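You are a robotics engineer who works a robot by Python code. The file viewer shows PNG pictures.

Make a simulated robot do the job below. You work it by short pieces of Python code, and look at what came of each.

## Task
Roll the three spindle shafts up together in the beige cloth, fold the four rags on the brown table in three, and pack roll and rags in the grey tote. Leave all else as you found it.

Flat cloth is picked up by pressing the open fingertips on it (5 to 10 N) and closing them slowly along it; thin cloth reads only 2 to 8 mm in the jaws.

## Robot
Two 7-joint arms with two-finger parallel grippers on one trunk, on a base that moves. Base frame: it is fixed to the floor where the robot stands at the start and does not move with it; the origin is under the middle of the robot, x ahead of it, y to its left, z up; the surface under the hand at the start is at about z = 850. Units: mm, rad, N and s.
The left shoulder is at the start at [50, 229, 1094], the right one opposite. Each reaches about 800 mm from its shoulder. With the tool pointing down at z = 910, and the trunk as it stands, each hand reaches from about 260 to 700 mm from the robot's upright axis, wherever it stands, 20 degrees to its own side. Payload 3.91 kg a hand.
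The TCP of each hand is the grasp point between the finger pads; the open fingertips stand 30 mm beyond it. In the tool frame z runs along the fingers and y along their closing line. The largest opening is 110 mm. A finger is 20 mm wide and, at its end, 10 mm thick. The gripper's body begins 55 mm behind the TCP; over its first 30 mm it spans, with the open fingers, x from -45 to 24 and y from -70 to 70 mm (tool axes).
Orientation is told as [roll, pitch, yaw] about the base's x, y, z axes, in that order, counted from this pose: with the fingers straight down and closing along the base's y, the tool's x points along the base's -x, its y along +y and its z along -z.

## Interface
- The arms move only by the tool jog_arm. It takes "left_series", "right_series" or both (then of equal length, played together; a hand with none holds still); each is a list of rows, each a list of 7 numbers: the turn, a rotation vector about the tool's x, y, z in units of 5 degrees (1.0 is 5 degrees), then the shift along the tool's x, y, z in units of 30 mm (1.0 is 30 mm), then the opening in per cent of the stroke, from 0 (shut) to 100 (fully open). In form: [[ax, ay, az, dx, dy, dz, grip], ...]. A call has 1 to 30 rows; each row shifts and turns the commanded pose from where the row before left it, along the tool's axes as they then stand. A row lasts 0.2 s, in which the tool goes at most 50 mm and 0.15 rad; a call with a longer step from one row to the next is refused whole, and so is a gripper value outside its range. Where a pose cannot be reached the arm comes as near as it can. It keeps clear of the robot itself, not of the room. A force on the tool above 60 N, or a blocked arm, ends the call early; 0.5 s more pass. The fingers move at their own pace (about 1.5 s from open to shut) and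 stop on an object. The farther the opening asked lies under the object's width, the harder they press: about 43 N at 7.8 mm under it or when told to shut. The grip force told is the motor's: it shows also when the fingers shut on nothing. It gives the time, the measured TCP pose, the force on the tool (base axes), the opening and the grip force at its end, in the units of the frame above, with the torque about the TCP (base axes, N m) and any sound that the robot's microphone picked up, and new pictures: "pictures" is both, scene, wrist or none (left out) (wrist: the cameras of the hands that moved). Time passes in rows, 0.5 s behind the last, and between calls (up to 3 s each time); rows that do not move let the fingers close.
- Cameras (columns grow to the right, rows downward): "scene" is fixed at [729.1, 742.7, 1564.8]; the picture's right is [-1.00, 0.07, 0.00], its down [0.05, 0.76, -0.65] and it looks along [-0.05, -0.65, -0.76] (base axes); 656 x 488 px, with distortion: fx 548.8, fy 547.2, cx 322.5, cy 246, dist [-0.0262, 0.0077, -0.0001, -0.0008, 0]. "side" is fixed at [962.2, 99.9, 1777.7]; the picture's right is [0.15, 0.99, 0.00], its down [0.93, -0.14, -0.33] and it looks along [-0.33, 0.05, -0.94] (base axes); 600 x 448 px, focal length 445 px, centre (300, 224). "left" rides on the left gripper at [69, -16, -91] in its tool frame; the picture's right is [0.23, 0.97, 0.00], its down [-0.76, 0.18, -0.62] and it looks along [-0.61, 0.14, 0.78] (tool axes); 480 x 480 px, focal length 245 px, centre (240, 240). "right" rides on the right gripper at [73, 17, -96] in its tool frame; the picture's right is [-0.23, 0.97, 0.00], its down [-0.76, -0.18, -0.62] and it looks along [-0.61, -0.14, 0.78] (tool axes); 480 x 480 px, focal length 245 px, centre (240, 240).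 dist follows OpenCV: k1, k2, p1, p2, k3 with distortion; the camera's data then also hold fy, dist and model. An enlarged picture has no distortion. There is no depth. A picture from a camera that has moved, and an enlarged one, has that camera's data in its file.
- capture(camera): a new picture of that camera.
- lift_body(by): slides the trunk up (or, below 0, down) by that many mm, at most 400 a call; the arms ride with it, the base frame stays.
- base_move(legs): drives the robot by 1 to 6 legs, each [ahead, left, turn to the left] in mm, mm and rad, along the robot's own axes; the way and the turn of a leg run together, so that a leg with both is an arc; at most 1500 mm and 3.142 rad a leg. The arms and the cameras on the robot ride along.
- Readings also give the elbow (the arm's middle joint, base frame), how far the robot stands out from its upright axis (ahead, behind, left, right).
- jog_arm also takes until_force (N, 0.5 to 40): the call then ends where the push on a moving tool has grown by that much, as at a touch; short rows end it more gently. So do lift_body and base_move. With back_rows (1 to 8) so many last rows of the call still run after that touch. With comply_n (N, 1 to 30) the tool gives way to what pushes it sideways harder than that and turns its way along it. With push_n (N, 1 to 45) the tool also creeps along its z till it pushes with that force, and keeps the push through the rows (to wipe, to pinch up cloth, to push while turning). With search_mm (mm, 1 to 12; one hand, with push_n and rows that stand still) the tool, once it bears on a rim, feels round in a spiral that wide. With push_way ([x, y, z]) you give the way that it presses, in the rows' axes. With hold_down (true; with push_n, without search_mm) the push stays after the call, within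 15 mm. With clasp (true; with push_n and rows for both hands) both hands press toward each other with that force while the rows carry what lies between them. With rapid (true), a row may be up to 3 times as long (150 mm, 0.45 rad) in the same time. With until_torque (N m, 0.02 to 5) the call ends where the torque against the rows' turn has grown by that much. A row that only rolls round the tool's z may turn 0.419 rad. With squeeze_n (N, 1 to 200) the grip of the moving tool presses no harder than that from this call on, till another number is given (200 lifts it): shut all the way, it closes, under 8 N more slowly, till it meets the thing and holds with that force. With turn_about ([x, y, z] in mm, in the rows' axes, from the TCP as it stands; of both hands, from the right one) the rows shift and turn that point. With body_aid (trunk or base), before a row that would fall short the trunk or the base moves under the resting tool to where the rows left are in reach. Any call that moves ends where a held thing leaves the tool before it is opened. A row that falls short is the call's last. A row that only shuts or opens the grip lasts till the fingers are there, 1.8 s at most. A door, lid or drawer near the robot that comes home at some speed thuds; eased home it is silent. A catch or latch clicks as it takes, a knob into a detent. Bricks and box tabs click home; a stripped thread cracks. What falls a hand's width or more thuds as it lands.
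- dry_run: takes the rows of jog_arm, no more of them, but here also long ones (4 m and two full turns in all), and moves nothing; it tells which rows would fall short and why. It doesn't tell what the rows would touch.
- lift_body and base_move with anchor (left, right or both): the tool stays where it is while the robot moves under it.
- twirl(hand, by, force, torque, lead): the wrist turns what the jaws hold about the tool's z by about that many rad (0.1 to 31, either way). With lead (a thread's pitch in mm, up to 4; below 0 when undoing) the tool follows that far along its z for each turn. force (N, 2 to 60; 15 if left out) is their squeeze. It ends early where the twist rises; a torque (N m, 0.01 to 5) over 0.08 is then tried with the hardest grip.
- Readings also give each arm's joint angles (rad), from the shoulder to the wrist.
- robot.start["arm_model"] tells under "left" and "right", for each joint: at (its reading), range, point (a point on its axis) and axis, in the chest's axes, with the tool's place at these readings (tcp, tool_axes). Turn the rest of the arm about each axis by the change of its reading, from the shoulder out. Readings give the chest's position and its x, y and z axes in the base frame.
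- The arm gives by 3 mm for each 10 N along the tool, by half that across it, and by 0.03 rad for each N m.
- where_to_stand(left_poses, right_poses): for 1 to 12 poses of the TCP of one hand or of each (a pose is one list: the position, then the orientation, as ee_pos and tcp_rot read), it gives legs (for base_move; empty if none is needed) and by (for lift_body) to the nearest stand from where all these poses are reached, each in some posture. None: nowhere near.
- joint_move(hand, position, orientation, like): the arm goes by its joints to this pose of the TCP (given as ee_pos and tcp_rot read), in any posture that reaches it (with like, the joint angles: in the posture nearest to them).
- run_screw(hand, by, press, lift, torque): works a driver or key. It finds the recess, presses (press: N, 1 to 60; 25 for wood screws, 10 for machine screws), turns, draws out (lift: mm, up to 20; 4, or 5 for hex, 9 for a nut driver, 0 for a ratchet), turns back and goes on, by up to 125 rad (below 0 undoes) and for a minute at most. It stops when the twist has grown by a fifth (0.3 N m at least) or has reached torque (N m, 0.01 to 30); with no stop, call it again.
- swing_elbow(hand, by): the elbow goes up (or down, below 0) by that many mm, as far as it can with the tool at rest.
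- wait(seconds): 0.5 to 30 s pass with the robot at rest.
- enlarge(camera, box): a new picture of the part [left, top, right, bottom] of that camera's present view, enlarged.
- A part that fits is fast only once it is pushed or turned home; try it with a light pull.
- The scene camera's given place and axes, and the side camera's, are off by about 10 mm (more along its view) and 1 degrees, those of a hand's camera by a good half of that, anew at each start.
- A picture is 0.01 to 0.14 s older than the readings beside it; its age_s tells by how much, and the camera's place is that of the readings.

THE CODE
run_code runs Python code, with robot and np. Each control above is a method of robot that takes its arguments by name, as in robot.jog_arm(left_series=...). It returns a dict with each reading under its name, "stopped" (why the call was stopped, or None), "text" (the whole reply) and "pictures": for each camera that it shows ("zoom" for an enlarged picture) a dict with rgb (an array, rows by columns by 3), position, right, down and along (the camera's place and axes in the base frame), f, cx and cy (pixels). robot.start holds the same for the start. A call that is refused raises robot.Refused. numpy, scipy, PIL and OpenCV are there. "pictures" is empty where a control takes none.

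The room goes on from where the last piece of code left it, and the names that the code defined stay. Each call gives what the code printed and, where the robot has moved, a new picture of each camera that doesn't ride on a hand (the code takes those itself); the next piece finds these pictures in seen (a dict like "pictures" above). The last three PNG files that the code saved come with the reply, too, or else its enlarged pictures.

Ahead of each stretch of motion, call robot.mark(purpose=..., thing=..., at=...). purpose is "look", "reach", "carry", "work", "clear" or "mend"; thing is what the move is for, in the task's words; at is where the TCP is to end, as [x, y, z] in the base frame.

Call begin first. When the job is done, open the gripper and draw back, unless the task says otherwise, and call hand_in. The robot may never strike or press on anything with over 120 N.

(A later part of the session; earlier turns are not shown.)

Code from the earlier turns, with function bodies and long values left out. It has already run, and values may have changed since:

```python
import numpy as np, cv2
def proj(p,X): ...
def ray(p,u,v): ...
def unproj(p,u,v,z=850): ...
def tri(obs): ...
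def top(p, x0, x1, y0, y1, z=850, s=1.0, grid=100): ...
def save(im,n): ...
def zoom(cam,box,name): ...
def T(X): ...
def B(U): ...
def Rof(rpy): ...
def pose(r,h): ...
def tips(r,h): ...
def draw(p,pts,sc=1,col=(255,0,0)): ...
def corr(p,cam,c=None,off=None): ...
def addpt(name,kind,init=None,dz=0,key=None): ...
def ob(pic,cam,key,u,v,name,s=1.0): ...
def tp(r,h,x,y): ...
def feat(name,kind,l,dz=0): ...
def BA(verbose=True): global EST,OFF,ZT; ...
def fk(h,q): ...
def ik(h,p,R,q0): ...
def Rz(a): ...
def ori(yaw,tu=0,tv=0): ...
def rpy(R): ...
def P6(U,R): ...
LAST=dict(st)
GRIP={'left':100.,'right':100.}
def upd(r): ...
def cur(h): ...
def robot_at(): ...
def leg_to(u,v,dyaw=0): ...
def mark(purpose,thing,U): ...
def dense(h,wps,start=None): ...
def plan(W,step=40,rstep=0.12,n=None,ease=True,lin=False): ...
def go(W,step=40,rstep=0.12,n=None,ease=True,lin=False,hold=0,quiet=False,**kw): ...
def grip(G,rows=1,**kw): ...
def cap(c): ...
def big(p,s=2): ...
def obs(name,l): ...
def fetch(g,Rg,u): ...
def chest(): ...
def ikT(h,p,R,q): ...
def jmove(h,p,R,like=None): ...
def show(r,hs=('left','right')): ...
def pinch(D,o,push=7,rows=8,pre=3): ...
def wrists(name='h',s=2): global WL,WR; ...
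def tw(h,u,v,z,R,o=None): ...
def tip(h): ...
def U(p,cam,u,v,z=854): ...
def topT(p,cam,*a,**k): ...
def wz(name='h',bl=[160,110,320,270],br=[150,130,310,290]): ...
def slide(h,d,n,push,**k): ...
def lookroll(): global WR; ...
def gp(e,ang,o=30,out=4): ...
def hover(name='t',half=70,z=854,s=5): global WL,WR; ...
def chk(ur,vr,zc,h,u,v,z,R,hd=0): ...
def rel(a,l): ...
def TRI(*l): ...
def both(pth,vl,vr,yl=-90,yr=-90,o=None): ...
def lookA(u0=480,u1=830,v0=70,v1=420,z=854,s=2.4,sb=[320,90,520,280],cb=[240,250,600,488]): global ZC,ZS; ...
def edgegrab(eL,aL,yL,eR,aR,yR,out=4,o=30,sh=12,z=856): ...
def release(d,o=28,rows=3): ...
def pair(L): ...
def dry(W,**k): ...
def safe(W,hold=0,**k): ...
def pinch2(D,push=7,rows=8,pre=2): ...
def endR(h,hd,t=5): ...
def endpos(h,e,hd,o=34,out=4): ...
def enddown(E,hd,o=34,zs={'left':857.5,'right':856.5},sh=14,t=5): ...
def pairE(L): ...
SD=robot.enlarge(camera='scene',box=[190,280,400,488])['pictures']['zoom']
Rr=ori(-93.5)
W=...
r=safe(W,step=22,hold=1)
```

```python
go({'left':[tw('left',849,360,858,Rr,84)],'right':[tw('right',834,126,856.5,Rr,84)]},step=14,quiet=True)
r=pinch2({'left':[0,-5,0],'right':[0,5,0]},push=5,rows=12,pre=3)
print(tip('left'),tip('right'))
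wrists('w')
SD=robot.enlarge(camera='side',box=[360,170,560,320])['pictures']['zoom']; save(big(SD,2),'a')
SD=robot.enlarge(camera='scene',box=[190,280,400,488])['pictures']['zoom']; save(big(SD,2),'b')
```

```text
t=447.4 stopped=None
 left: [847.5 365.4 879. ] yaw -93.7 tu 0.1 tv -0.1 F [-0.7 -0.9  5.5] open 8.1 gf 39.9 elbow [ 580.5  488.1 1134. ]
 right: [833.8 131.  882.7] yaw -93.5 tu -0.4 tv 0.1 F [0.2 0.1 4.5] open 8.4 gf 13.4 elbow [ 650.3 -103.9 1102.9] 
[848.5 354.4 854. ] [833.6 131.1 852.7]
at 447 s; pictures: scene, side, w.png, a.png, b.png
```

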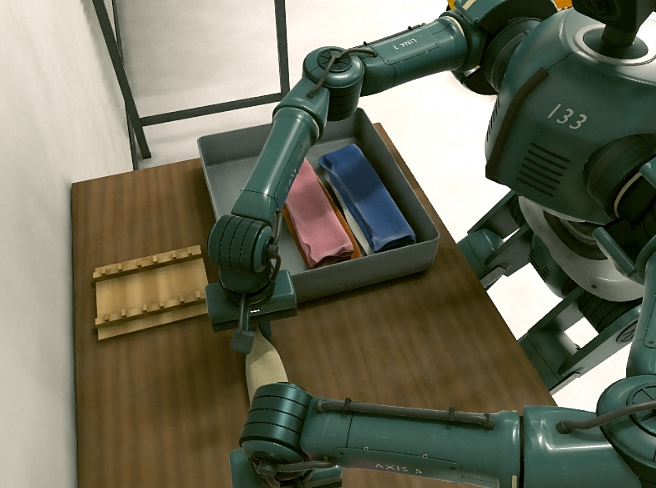

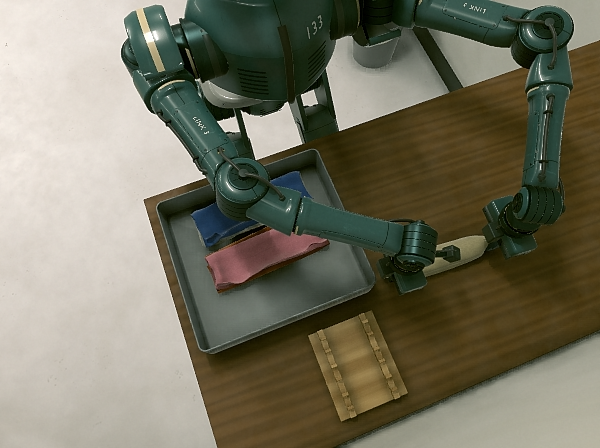

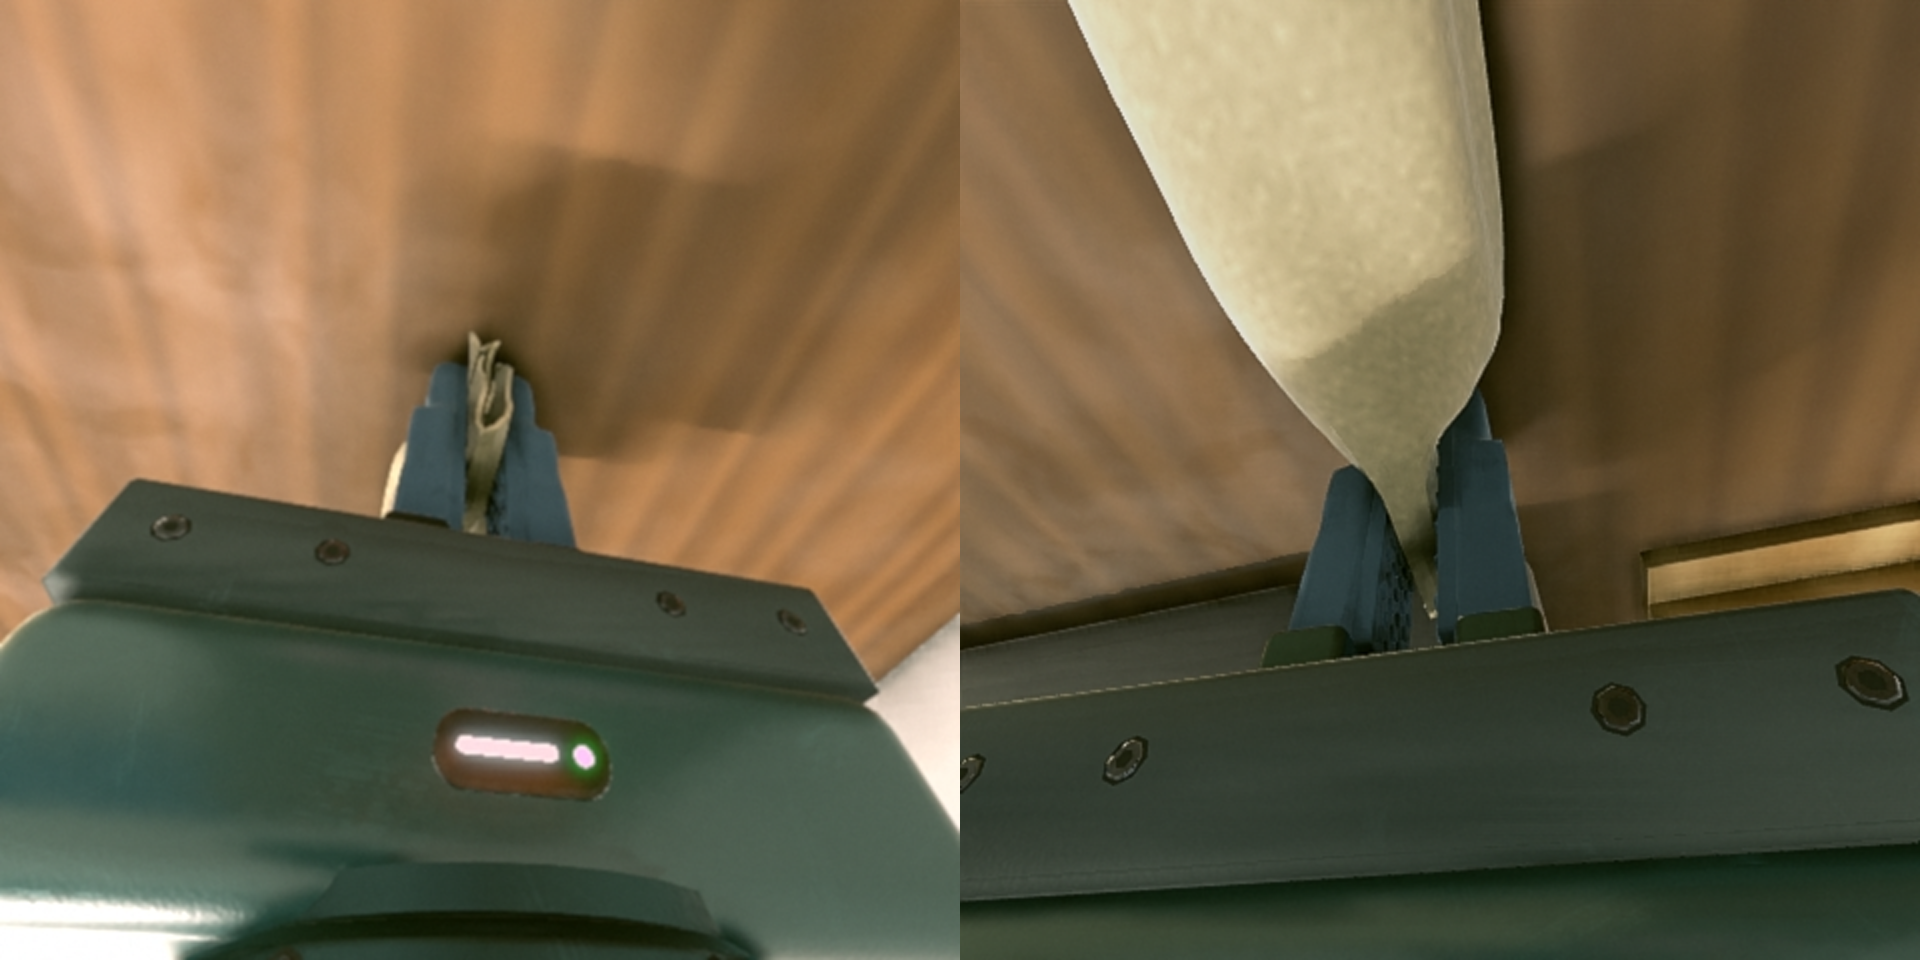

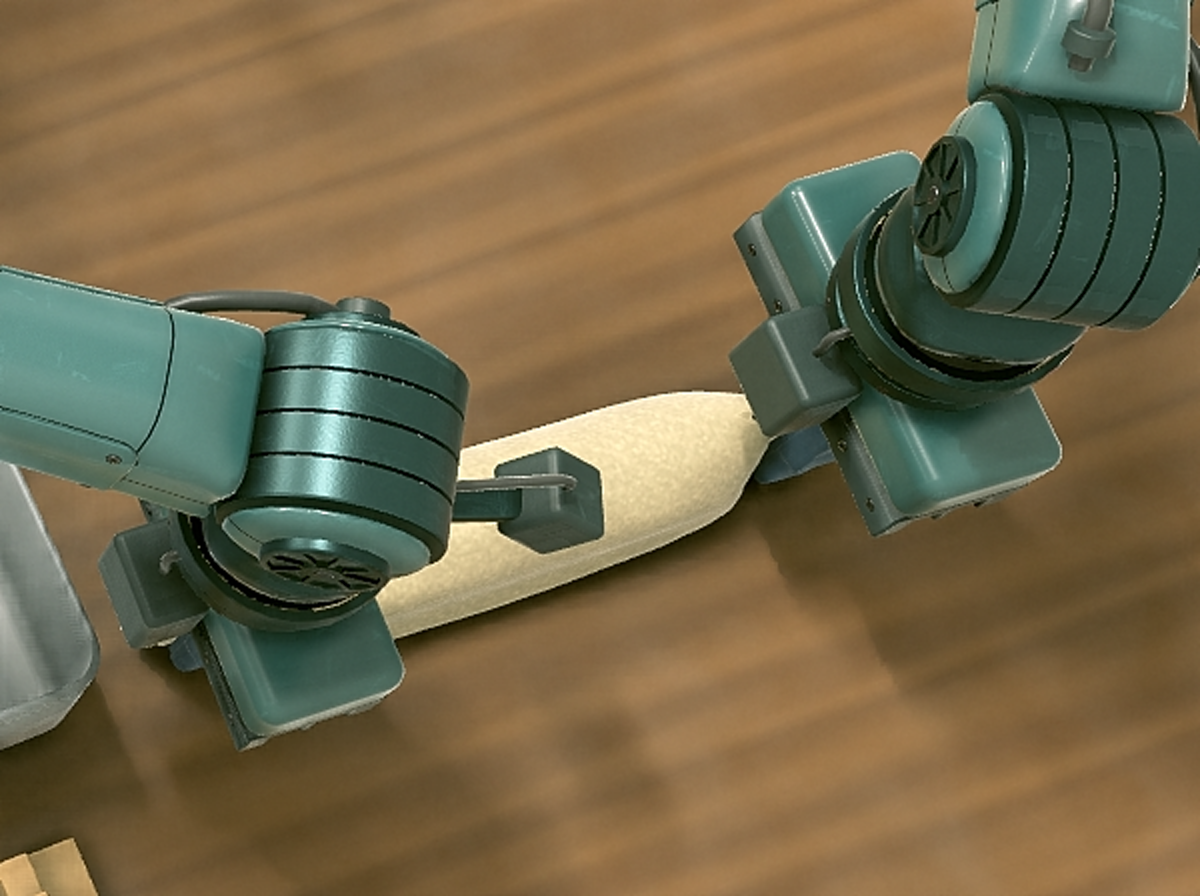

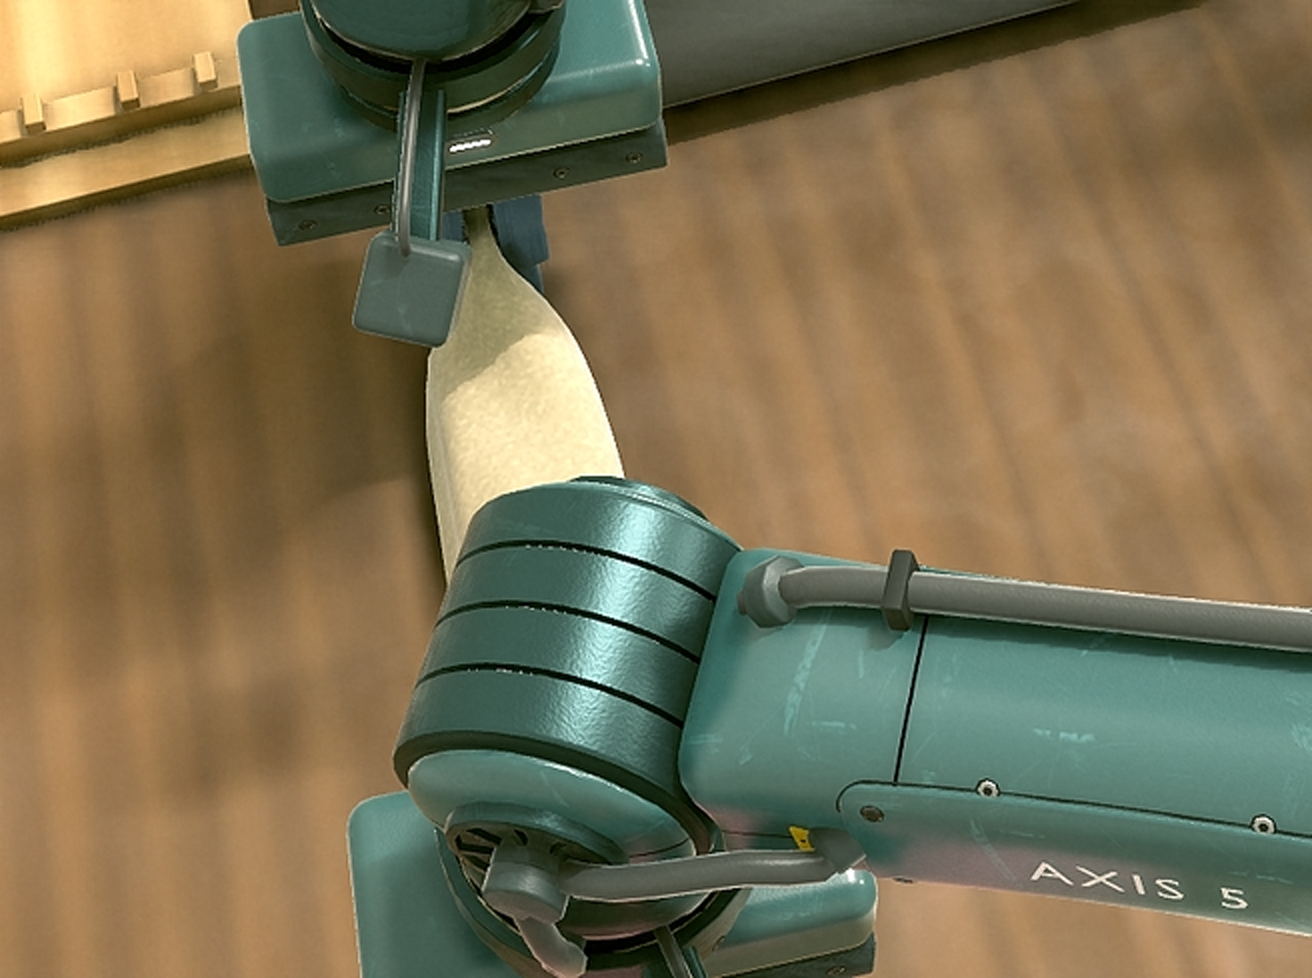

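```python
def pairR(L):
    W={'left':[],'right':[]}
    for u,v,z,hd,s in L:
        n=np.array([-np.sin(np.radians(hd)),np.cos(np.radians(hd))]); R=ori(-90+hd)
        W['left'].append(tw('left',*(np.array([u,v])+n*s/2),z+1.5,R)); W['right'].append(tw('right',*(np.array([u,v])-n*s/2),z,R))
    return W
mark('carry','roll of shafts to the tote',[790,-97,900])
r=safe(pairR([(841,243,864,-3.7,222),(841,244,880,-3.7,220)]),step=6,hold=4)
print(tip('left'),tip('right'))
wrists('w')
SD=robot.enlarge(camera='side',box=[360,170,560,320])['pictures']['zoom']; save(big(SD,2),'a')
SD=robot.enlarge(camera='scene',box=[190,280,400,488])['pictures']['zoom']; save(big(SD,2),'b')
```

```text
7 rows: every row is in reach
t=449.7 stopped=None
 left: [847.9 365.5 902.2] yaw -93.7 tu -0.1 tv -0.1 F [ 0.7 -2.2 -4.3] open 7.8 gf 38.4 elbow [ 577.8  488.9 1143.1]
 right: [835.8 134.4 907.6] yaw -93.5 tu 0.1 tv -0.1 F [ 0.6  1.7 -4.2] open 7.8 gf 9.3 elbow [ 649.7 -101.9 1116. ] 
[848.9 354.5 877.2] [835.9 134.3 877.6]
at 451 s; pictures: scene, side, w.png, a.png, b.png
```

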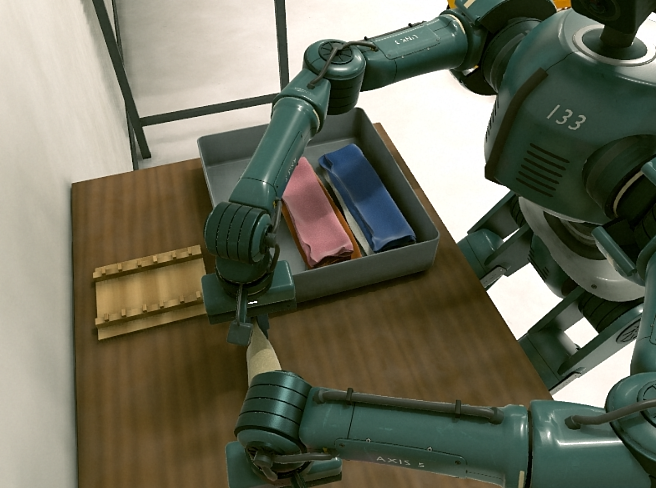

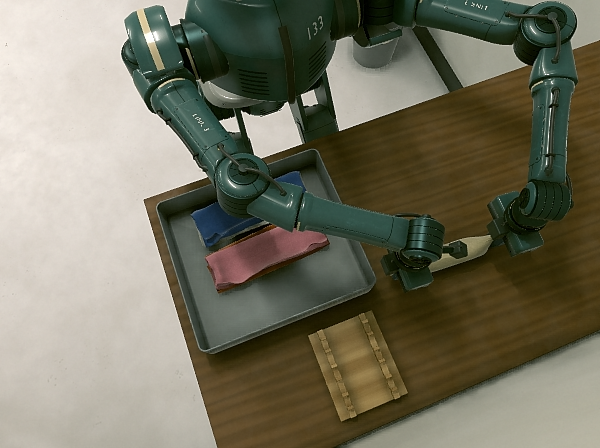

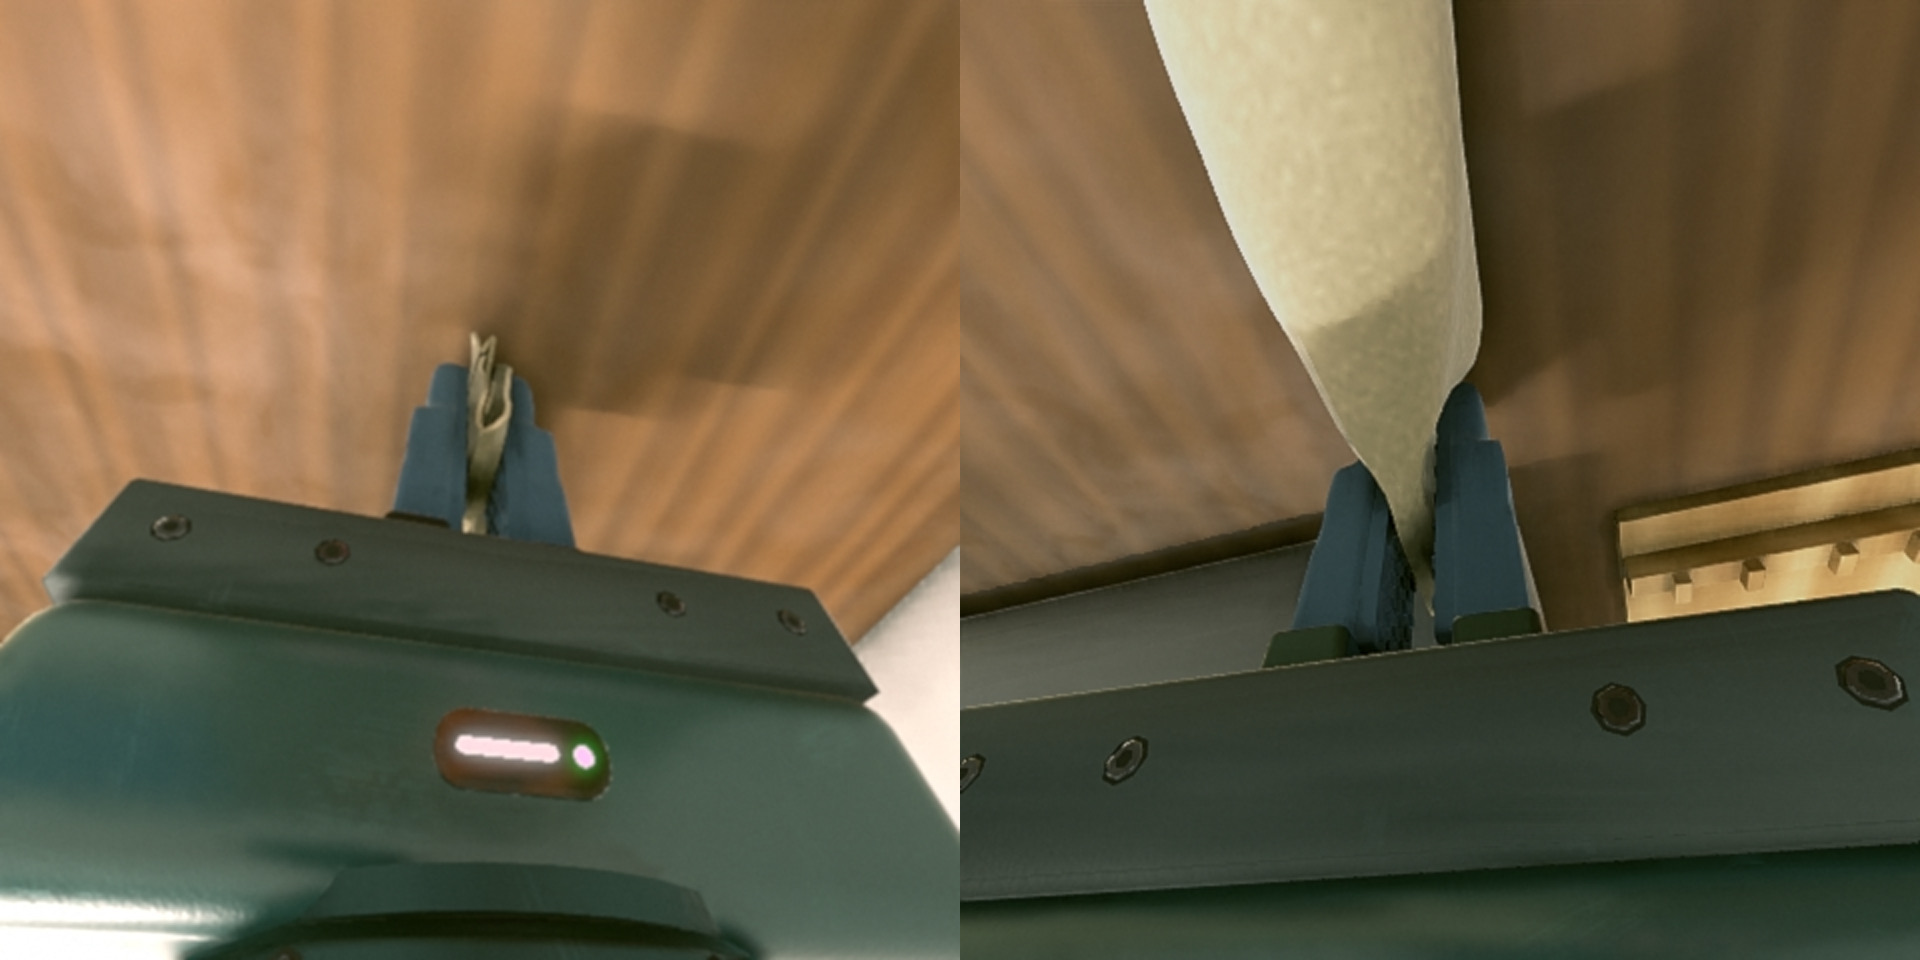

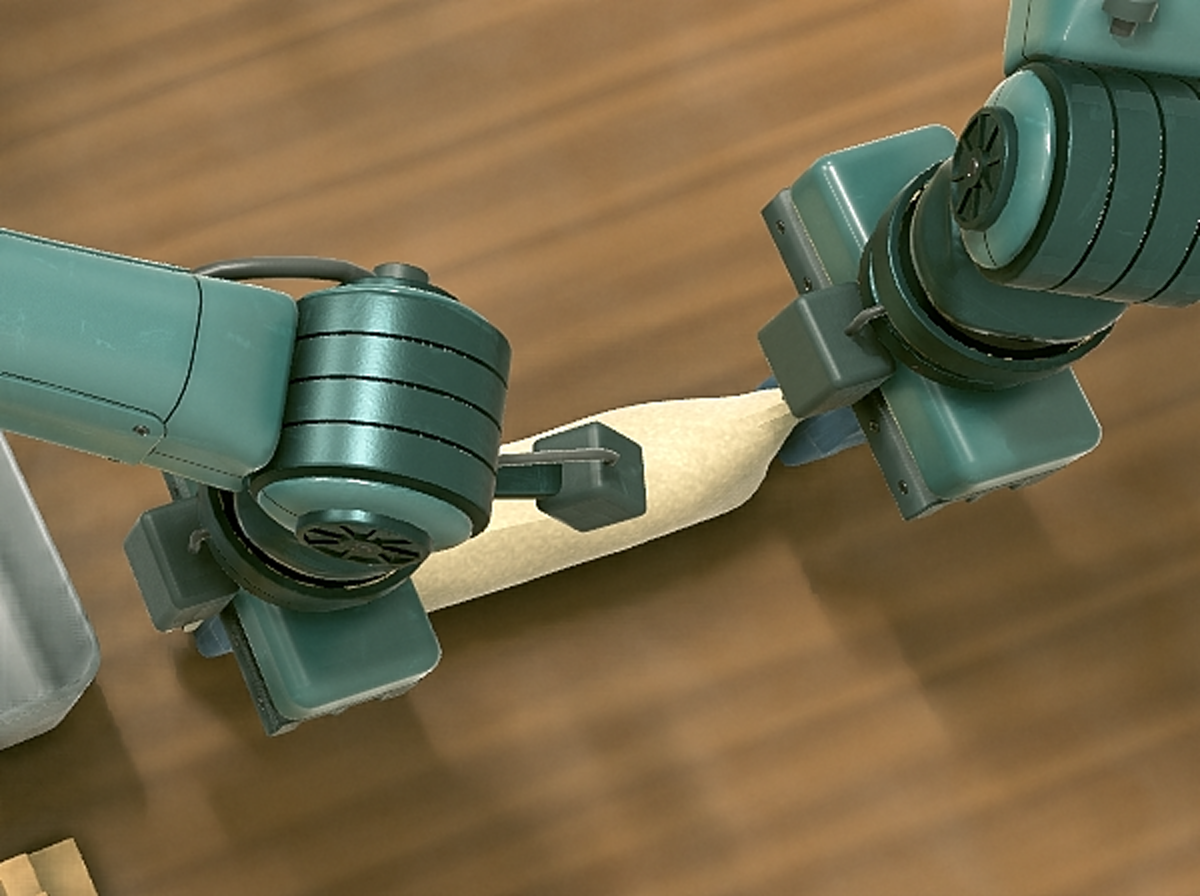

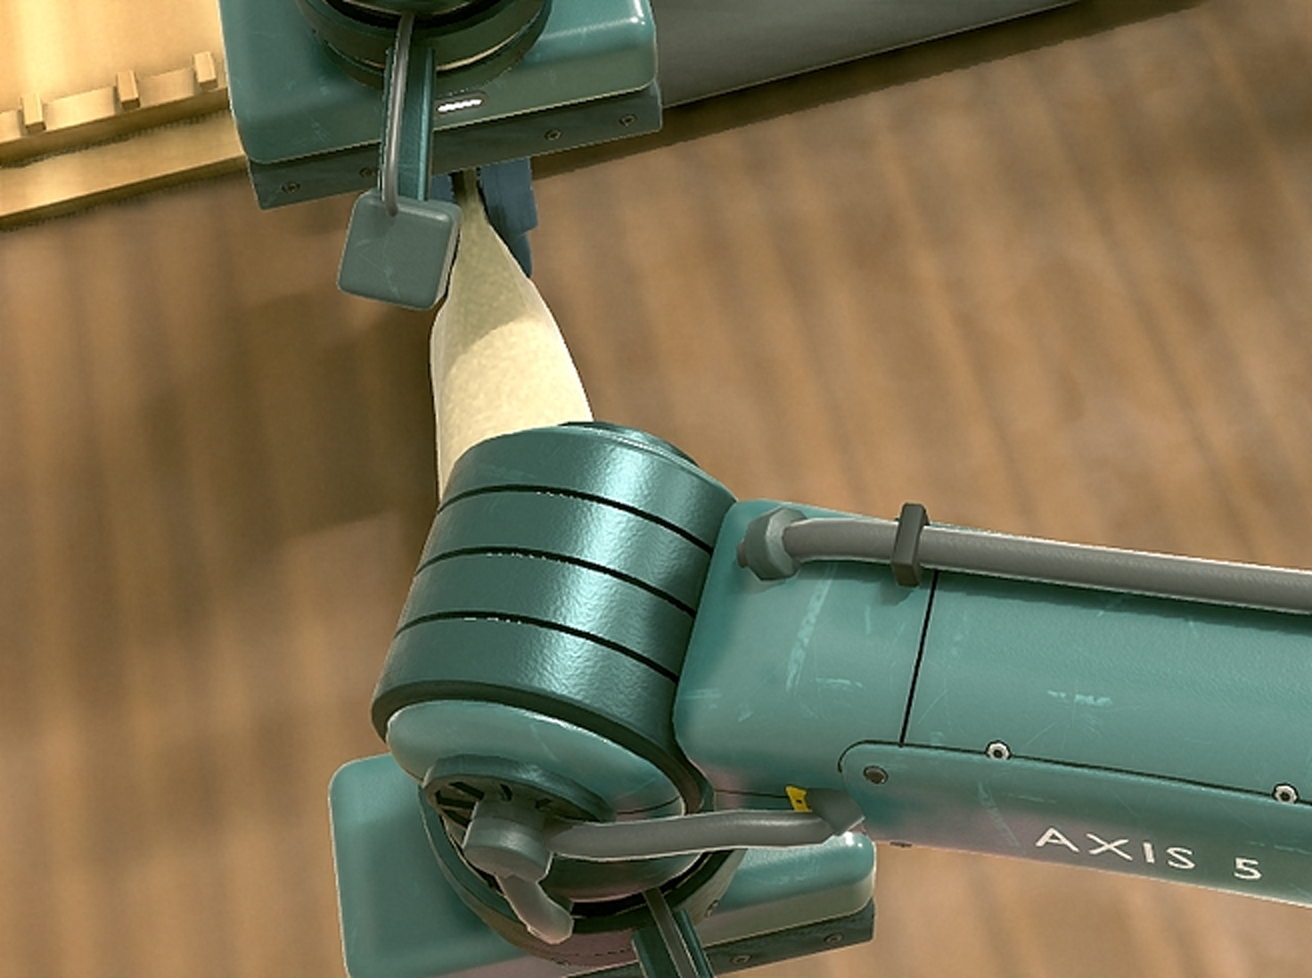

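```python
print(tip('left'), tip('right'), GRIP)
print(LAST['text'] if isinstance(LAST, dict) and 'text' in LAST else LAST)
S=robot.capture(camera='scene')['pictures']['scene']
save(S['rgb'],'s')
D=robot.capture(camera='side')['pictures']['side']
save(D['rgb'],'d')
```

```text
[848.9 354.5 877.2] [835.9 134.3 877.6] {'left': 0.0, 'right': 0.0}
t: 0.0
left_ee_pos: [397.4, 298.3, 1115.8]
left_tcp_rot: [0.0, 0.004, 0.0]
left_force: [0.0, 0.0, 0.0]
left_moment: [0.0, 0.0, 0.0]
left_opening: 109.9
left_finger_force: 0.0
left_joint angles: [-0.363, 2.293, 0.663, 1.789, 2.262, -1.588, 0.593]
left_elbow: [141.0, 452.9, 1288.9]
right_ee_pos: [480.2, -19.9, 1015.7]
right_tcp_rot: [0.0, -0.003, 0.004]
right_force: [0.0, 0.0, 0.0]
right_moment: [0.0, 0.0, 0.0]
right_opening: 109.9
right_finger_force: 0.1
right_joint angles: [1.787, 0.25, -1.517, 1.41, -1.384, 1.709, -1.967]
right_elbow: [348.1, -286.1, 1161.0]
trunk travel left (down, up): [-314.0, 189.0]
robot x, y, heading: [-2.8, 0.0, 0.001]
stands out: [520.0, 300.0, 530.0, 340.0]
chest position: [0.0, -0.2, 1094.2]
chest axes: [[1.0, 0.0, 0.0], [0.0, 1.0, 0.0], [0.0, 0.0, 1.0]]
at 451 s; pictures: s.png, d.png
```

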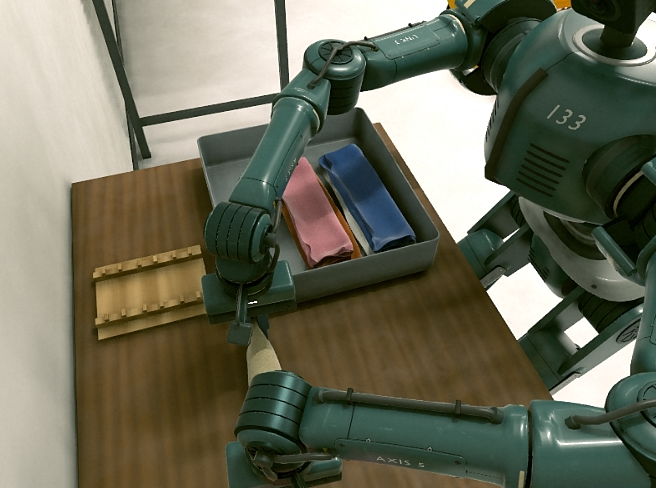

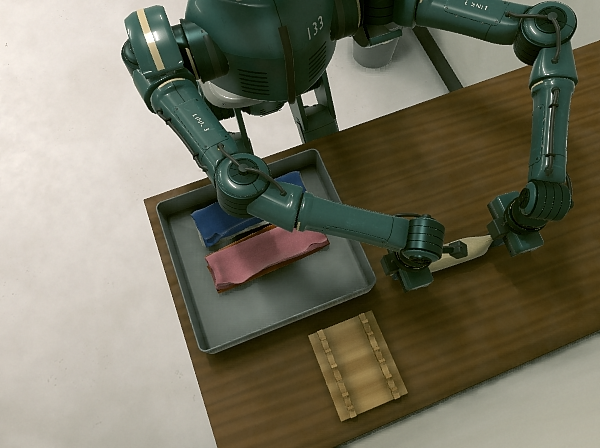

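```python
wrists('h')
W=pairR([(825,246,935,-3,220),(800,225,985,-2,219),(790,60,990,0,218),(790,-80,975,0,218),(790,-97,920,0,218)])
print(dry(W,step=20))
```

```text
29 rows: every row is in reach
True
at 451 s; pictures: scene, side, h.png
```

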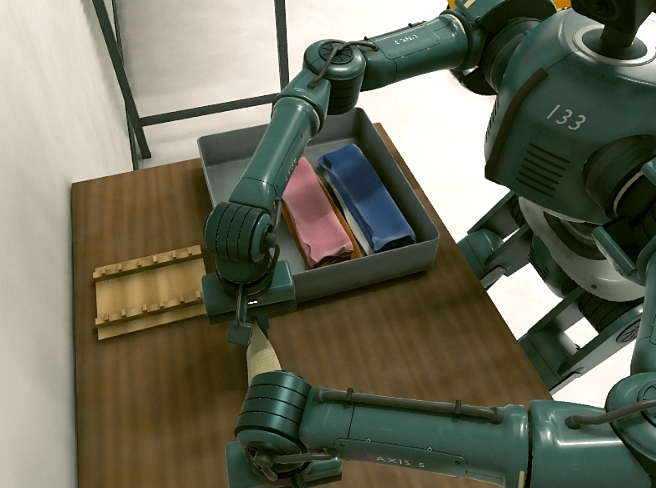

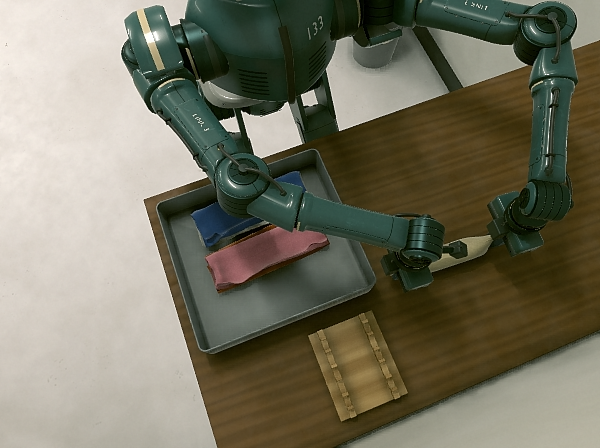

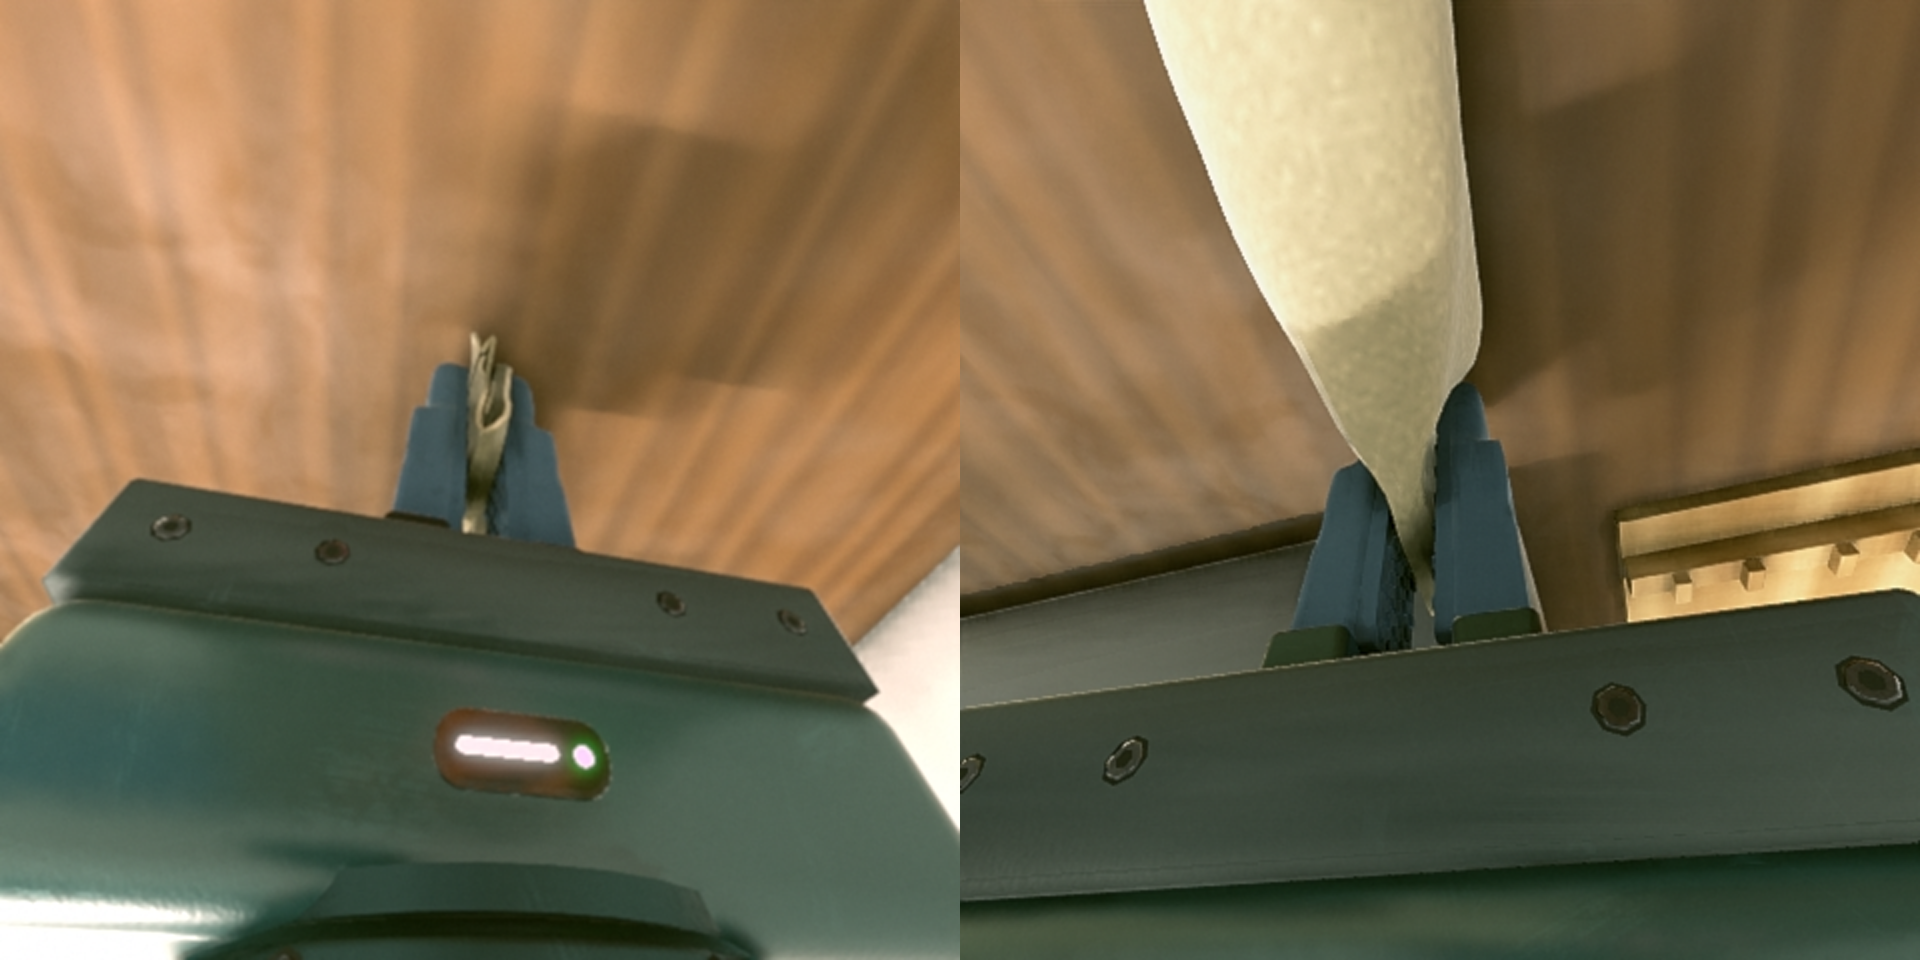

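```python
mark('carry','roll of spindle shafts in the beige cloth',[790,-97,900])
W=pairR([(827,244,930,-3,220),(803,220,975,-2,219.5),(791,80,980,-0.5,218.5),(790,-75,970,0,218),(790,-97,930,0,218),(790,-97,888,0,218)])
r=safe(W,step=21,hold=0)
print(tip('left'),tip('right'))
wrists('h')
```

```text
28 rows: every row is in reach
t=456.8 stopped=None
 left: [790.   22.2 915.4] yaw -89.6 tu -0.1 tv 0.1 F [ 0.4 -2.2 -4.3] open 7.8 gf 38.6 elbow [ 653.1  283.3 1164.1]
 right: [ 788.1 -206.1  918.3] yaw -90.5 tu -0.2 tv -0.4 F [ 0.6  2.1 -4.6] open 7.6 gf 9.0 elbow [ 560.2 -399.3 1123. ] 
[790.9  11.3 890.4] [ 788.  -206.3  888.3]
at 457 s; pictures: scene, side, h.png
```

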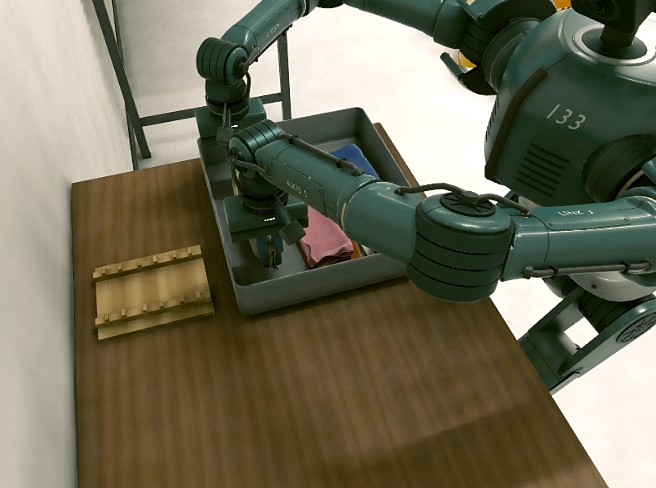

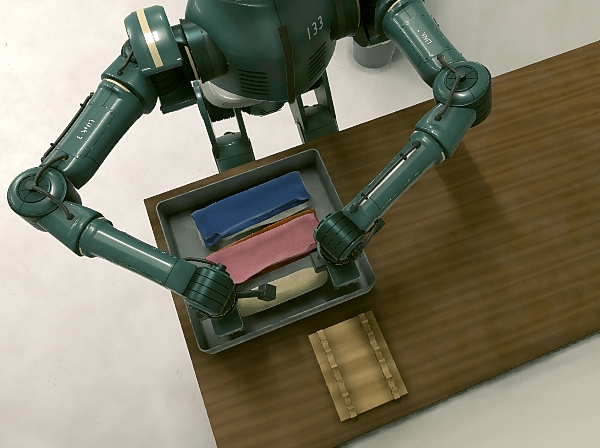

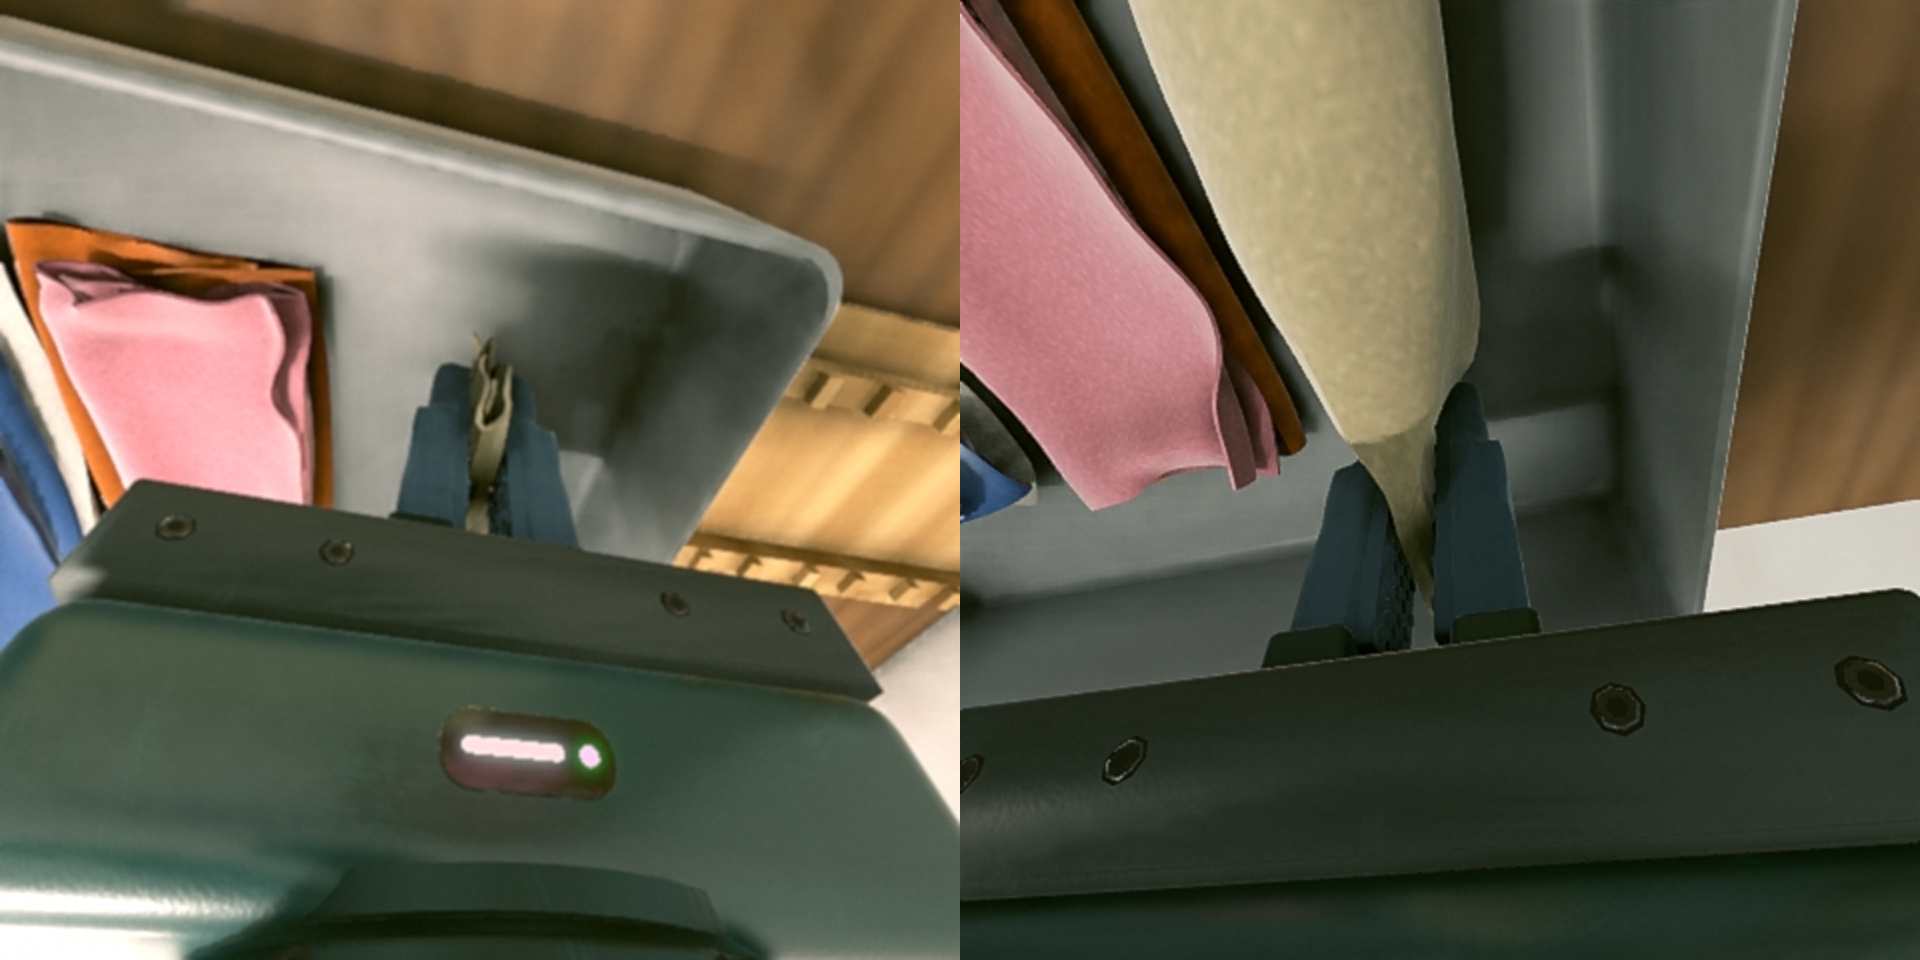

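```python
mark('carry','roll of spindle shafts in the beige cloth',[790,-97,895])
r=safe(pairR([(790,-97,865.5,0,218)]),step=6,hold=2)
print(tip('left'),tip('right'))
wrists('h')
ZS=robot.enlarge(camera='side',box=[140,130,400,370])['pictures']['zoom']; save(topT(ZS,'side',500,870,-290,100,z=874,s=2.5,grid=25),'t')
```

```text
7 rows: every row is in reach
t=458.7 stopped=None
 left: [789.3  23.7 894.1] yaw -90.1 tu 0.0 tv 0.2 F [ 1.5 -0.6  0. ] open 7.8 gf 38.0 elbow [ 655.4  284.  1152. ]
 right: [ 790.5 -205.7  897.2] yaw -90.0 tu -0.0 tv 0.1 F [ 0.6  0.2 -0.6] open 7.6 gf 9.1 elbow [ 561.3 -398.5 1114.1] 
[790.3  12.8 869.1] [ 790.5 -205.7  867.2]
at 459 s; pictures: scene, side, h.png, t.png
```

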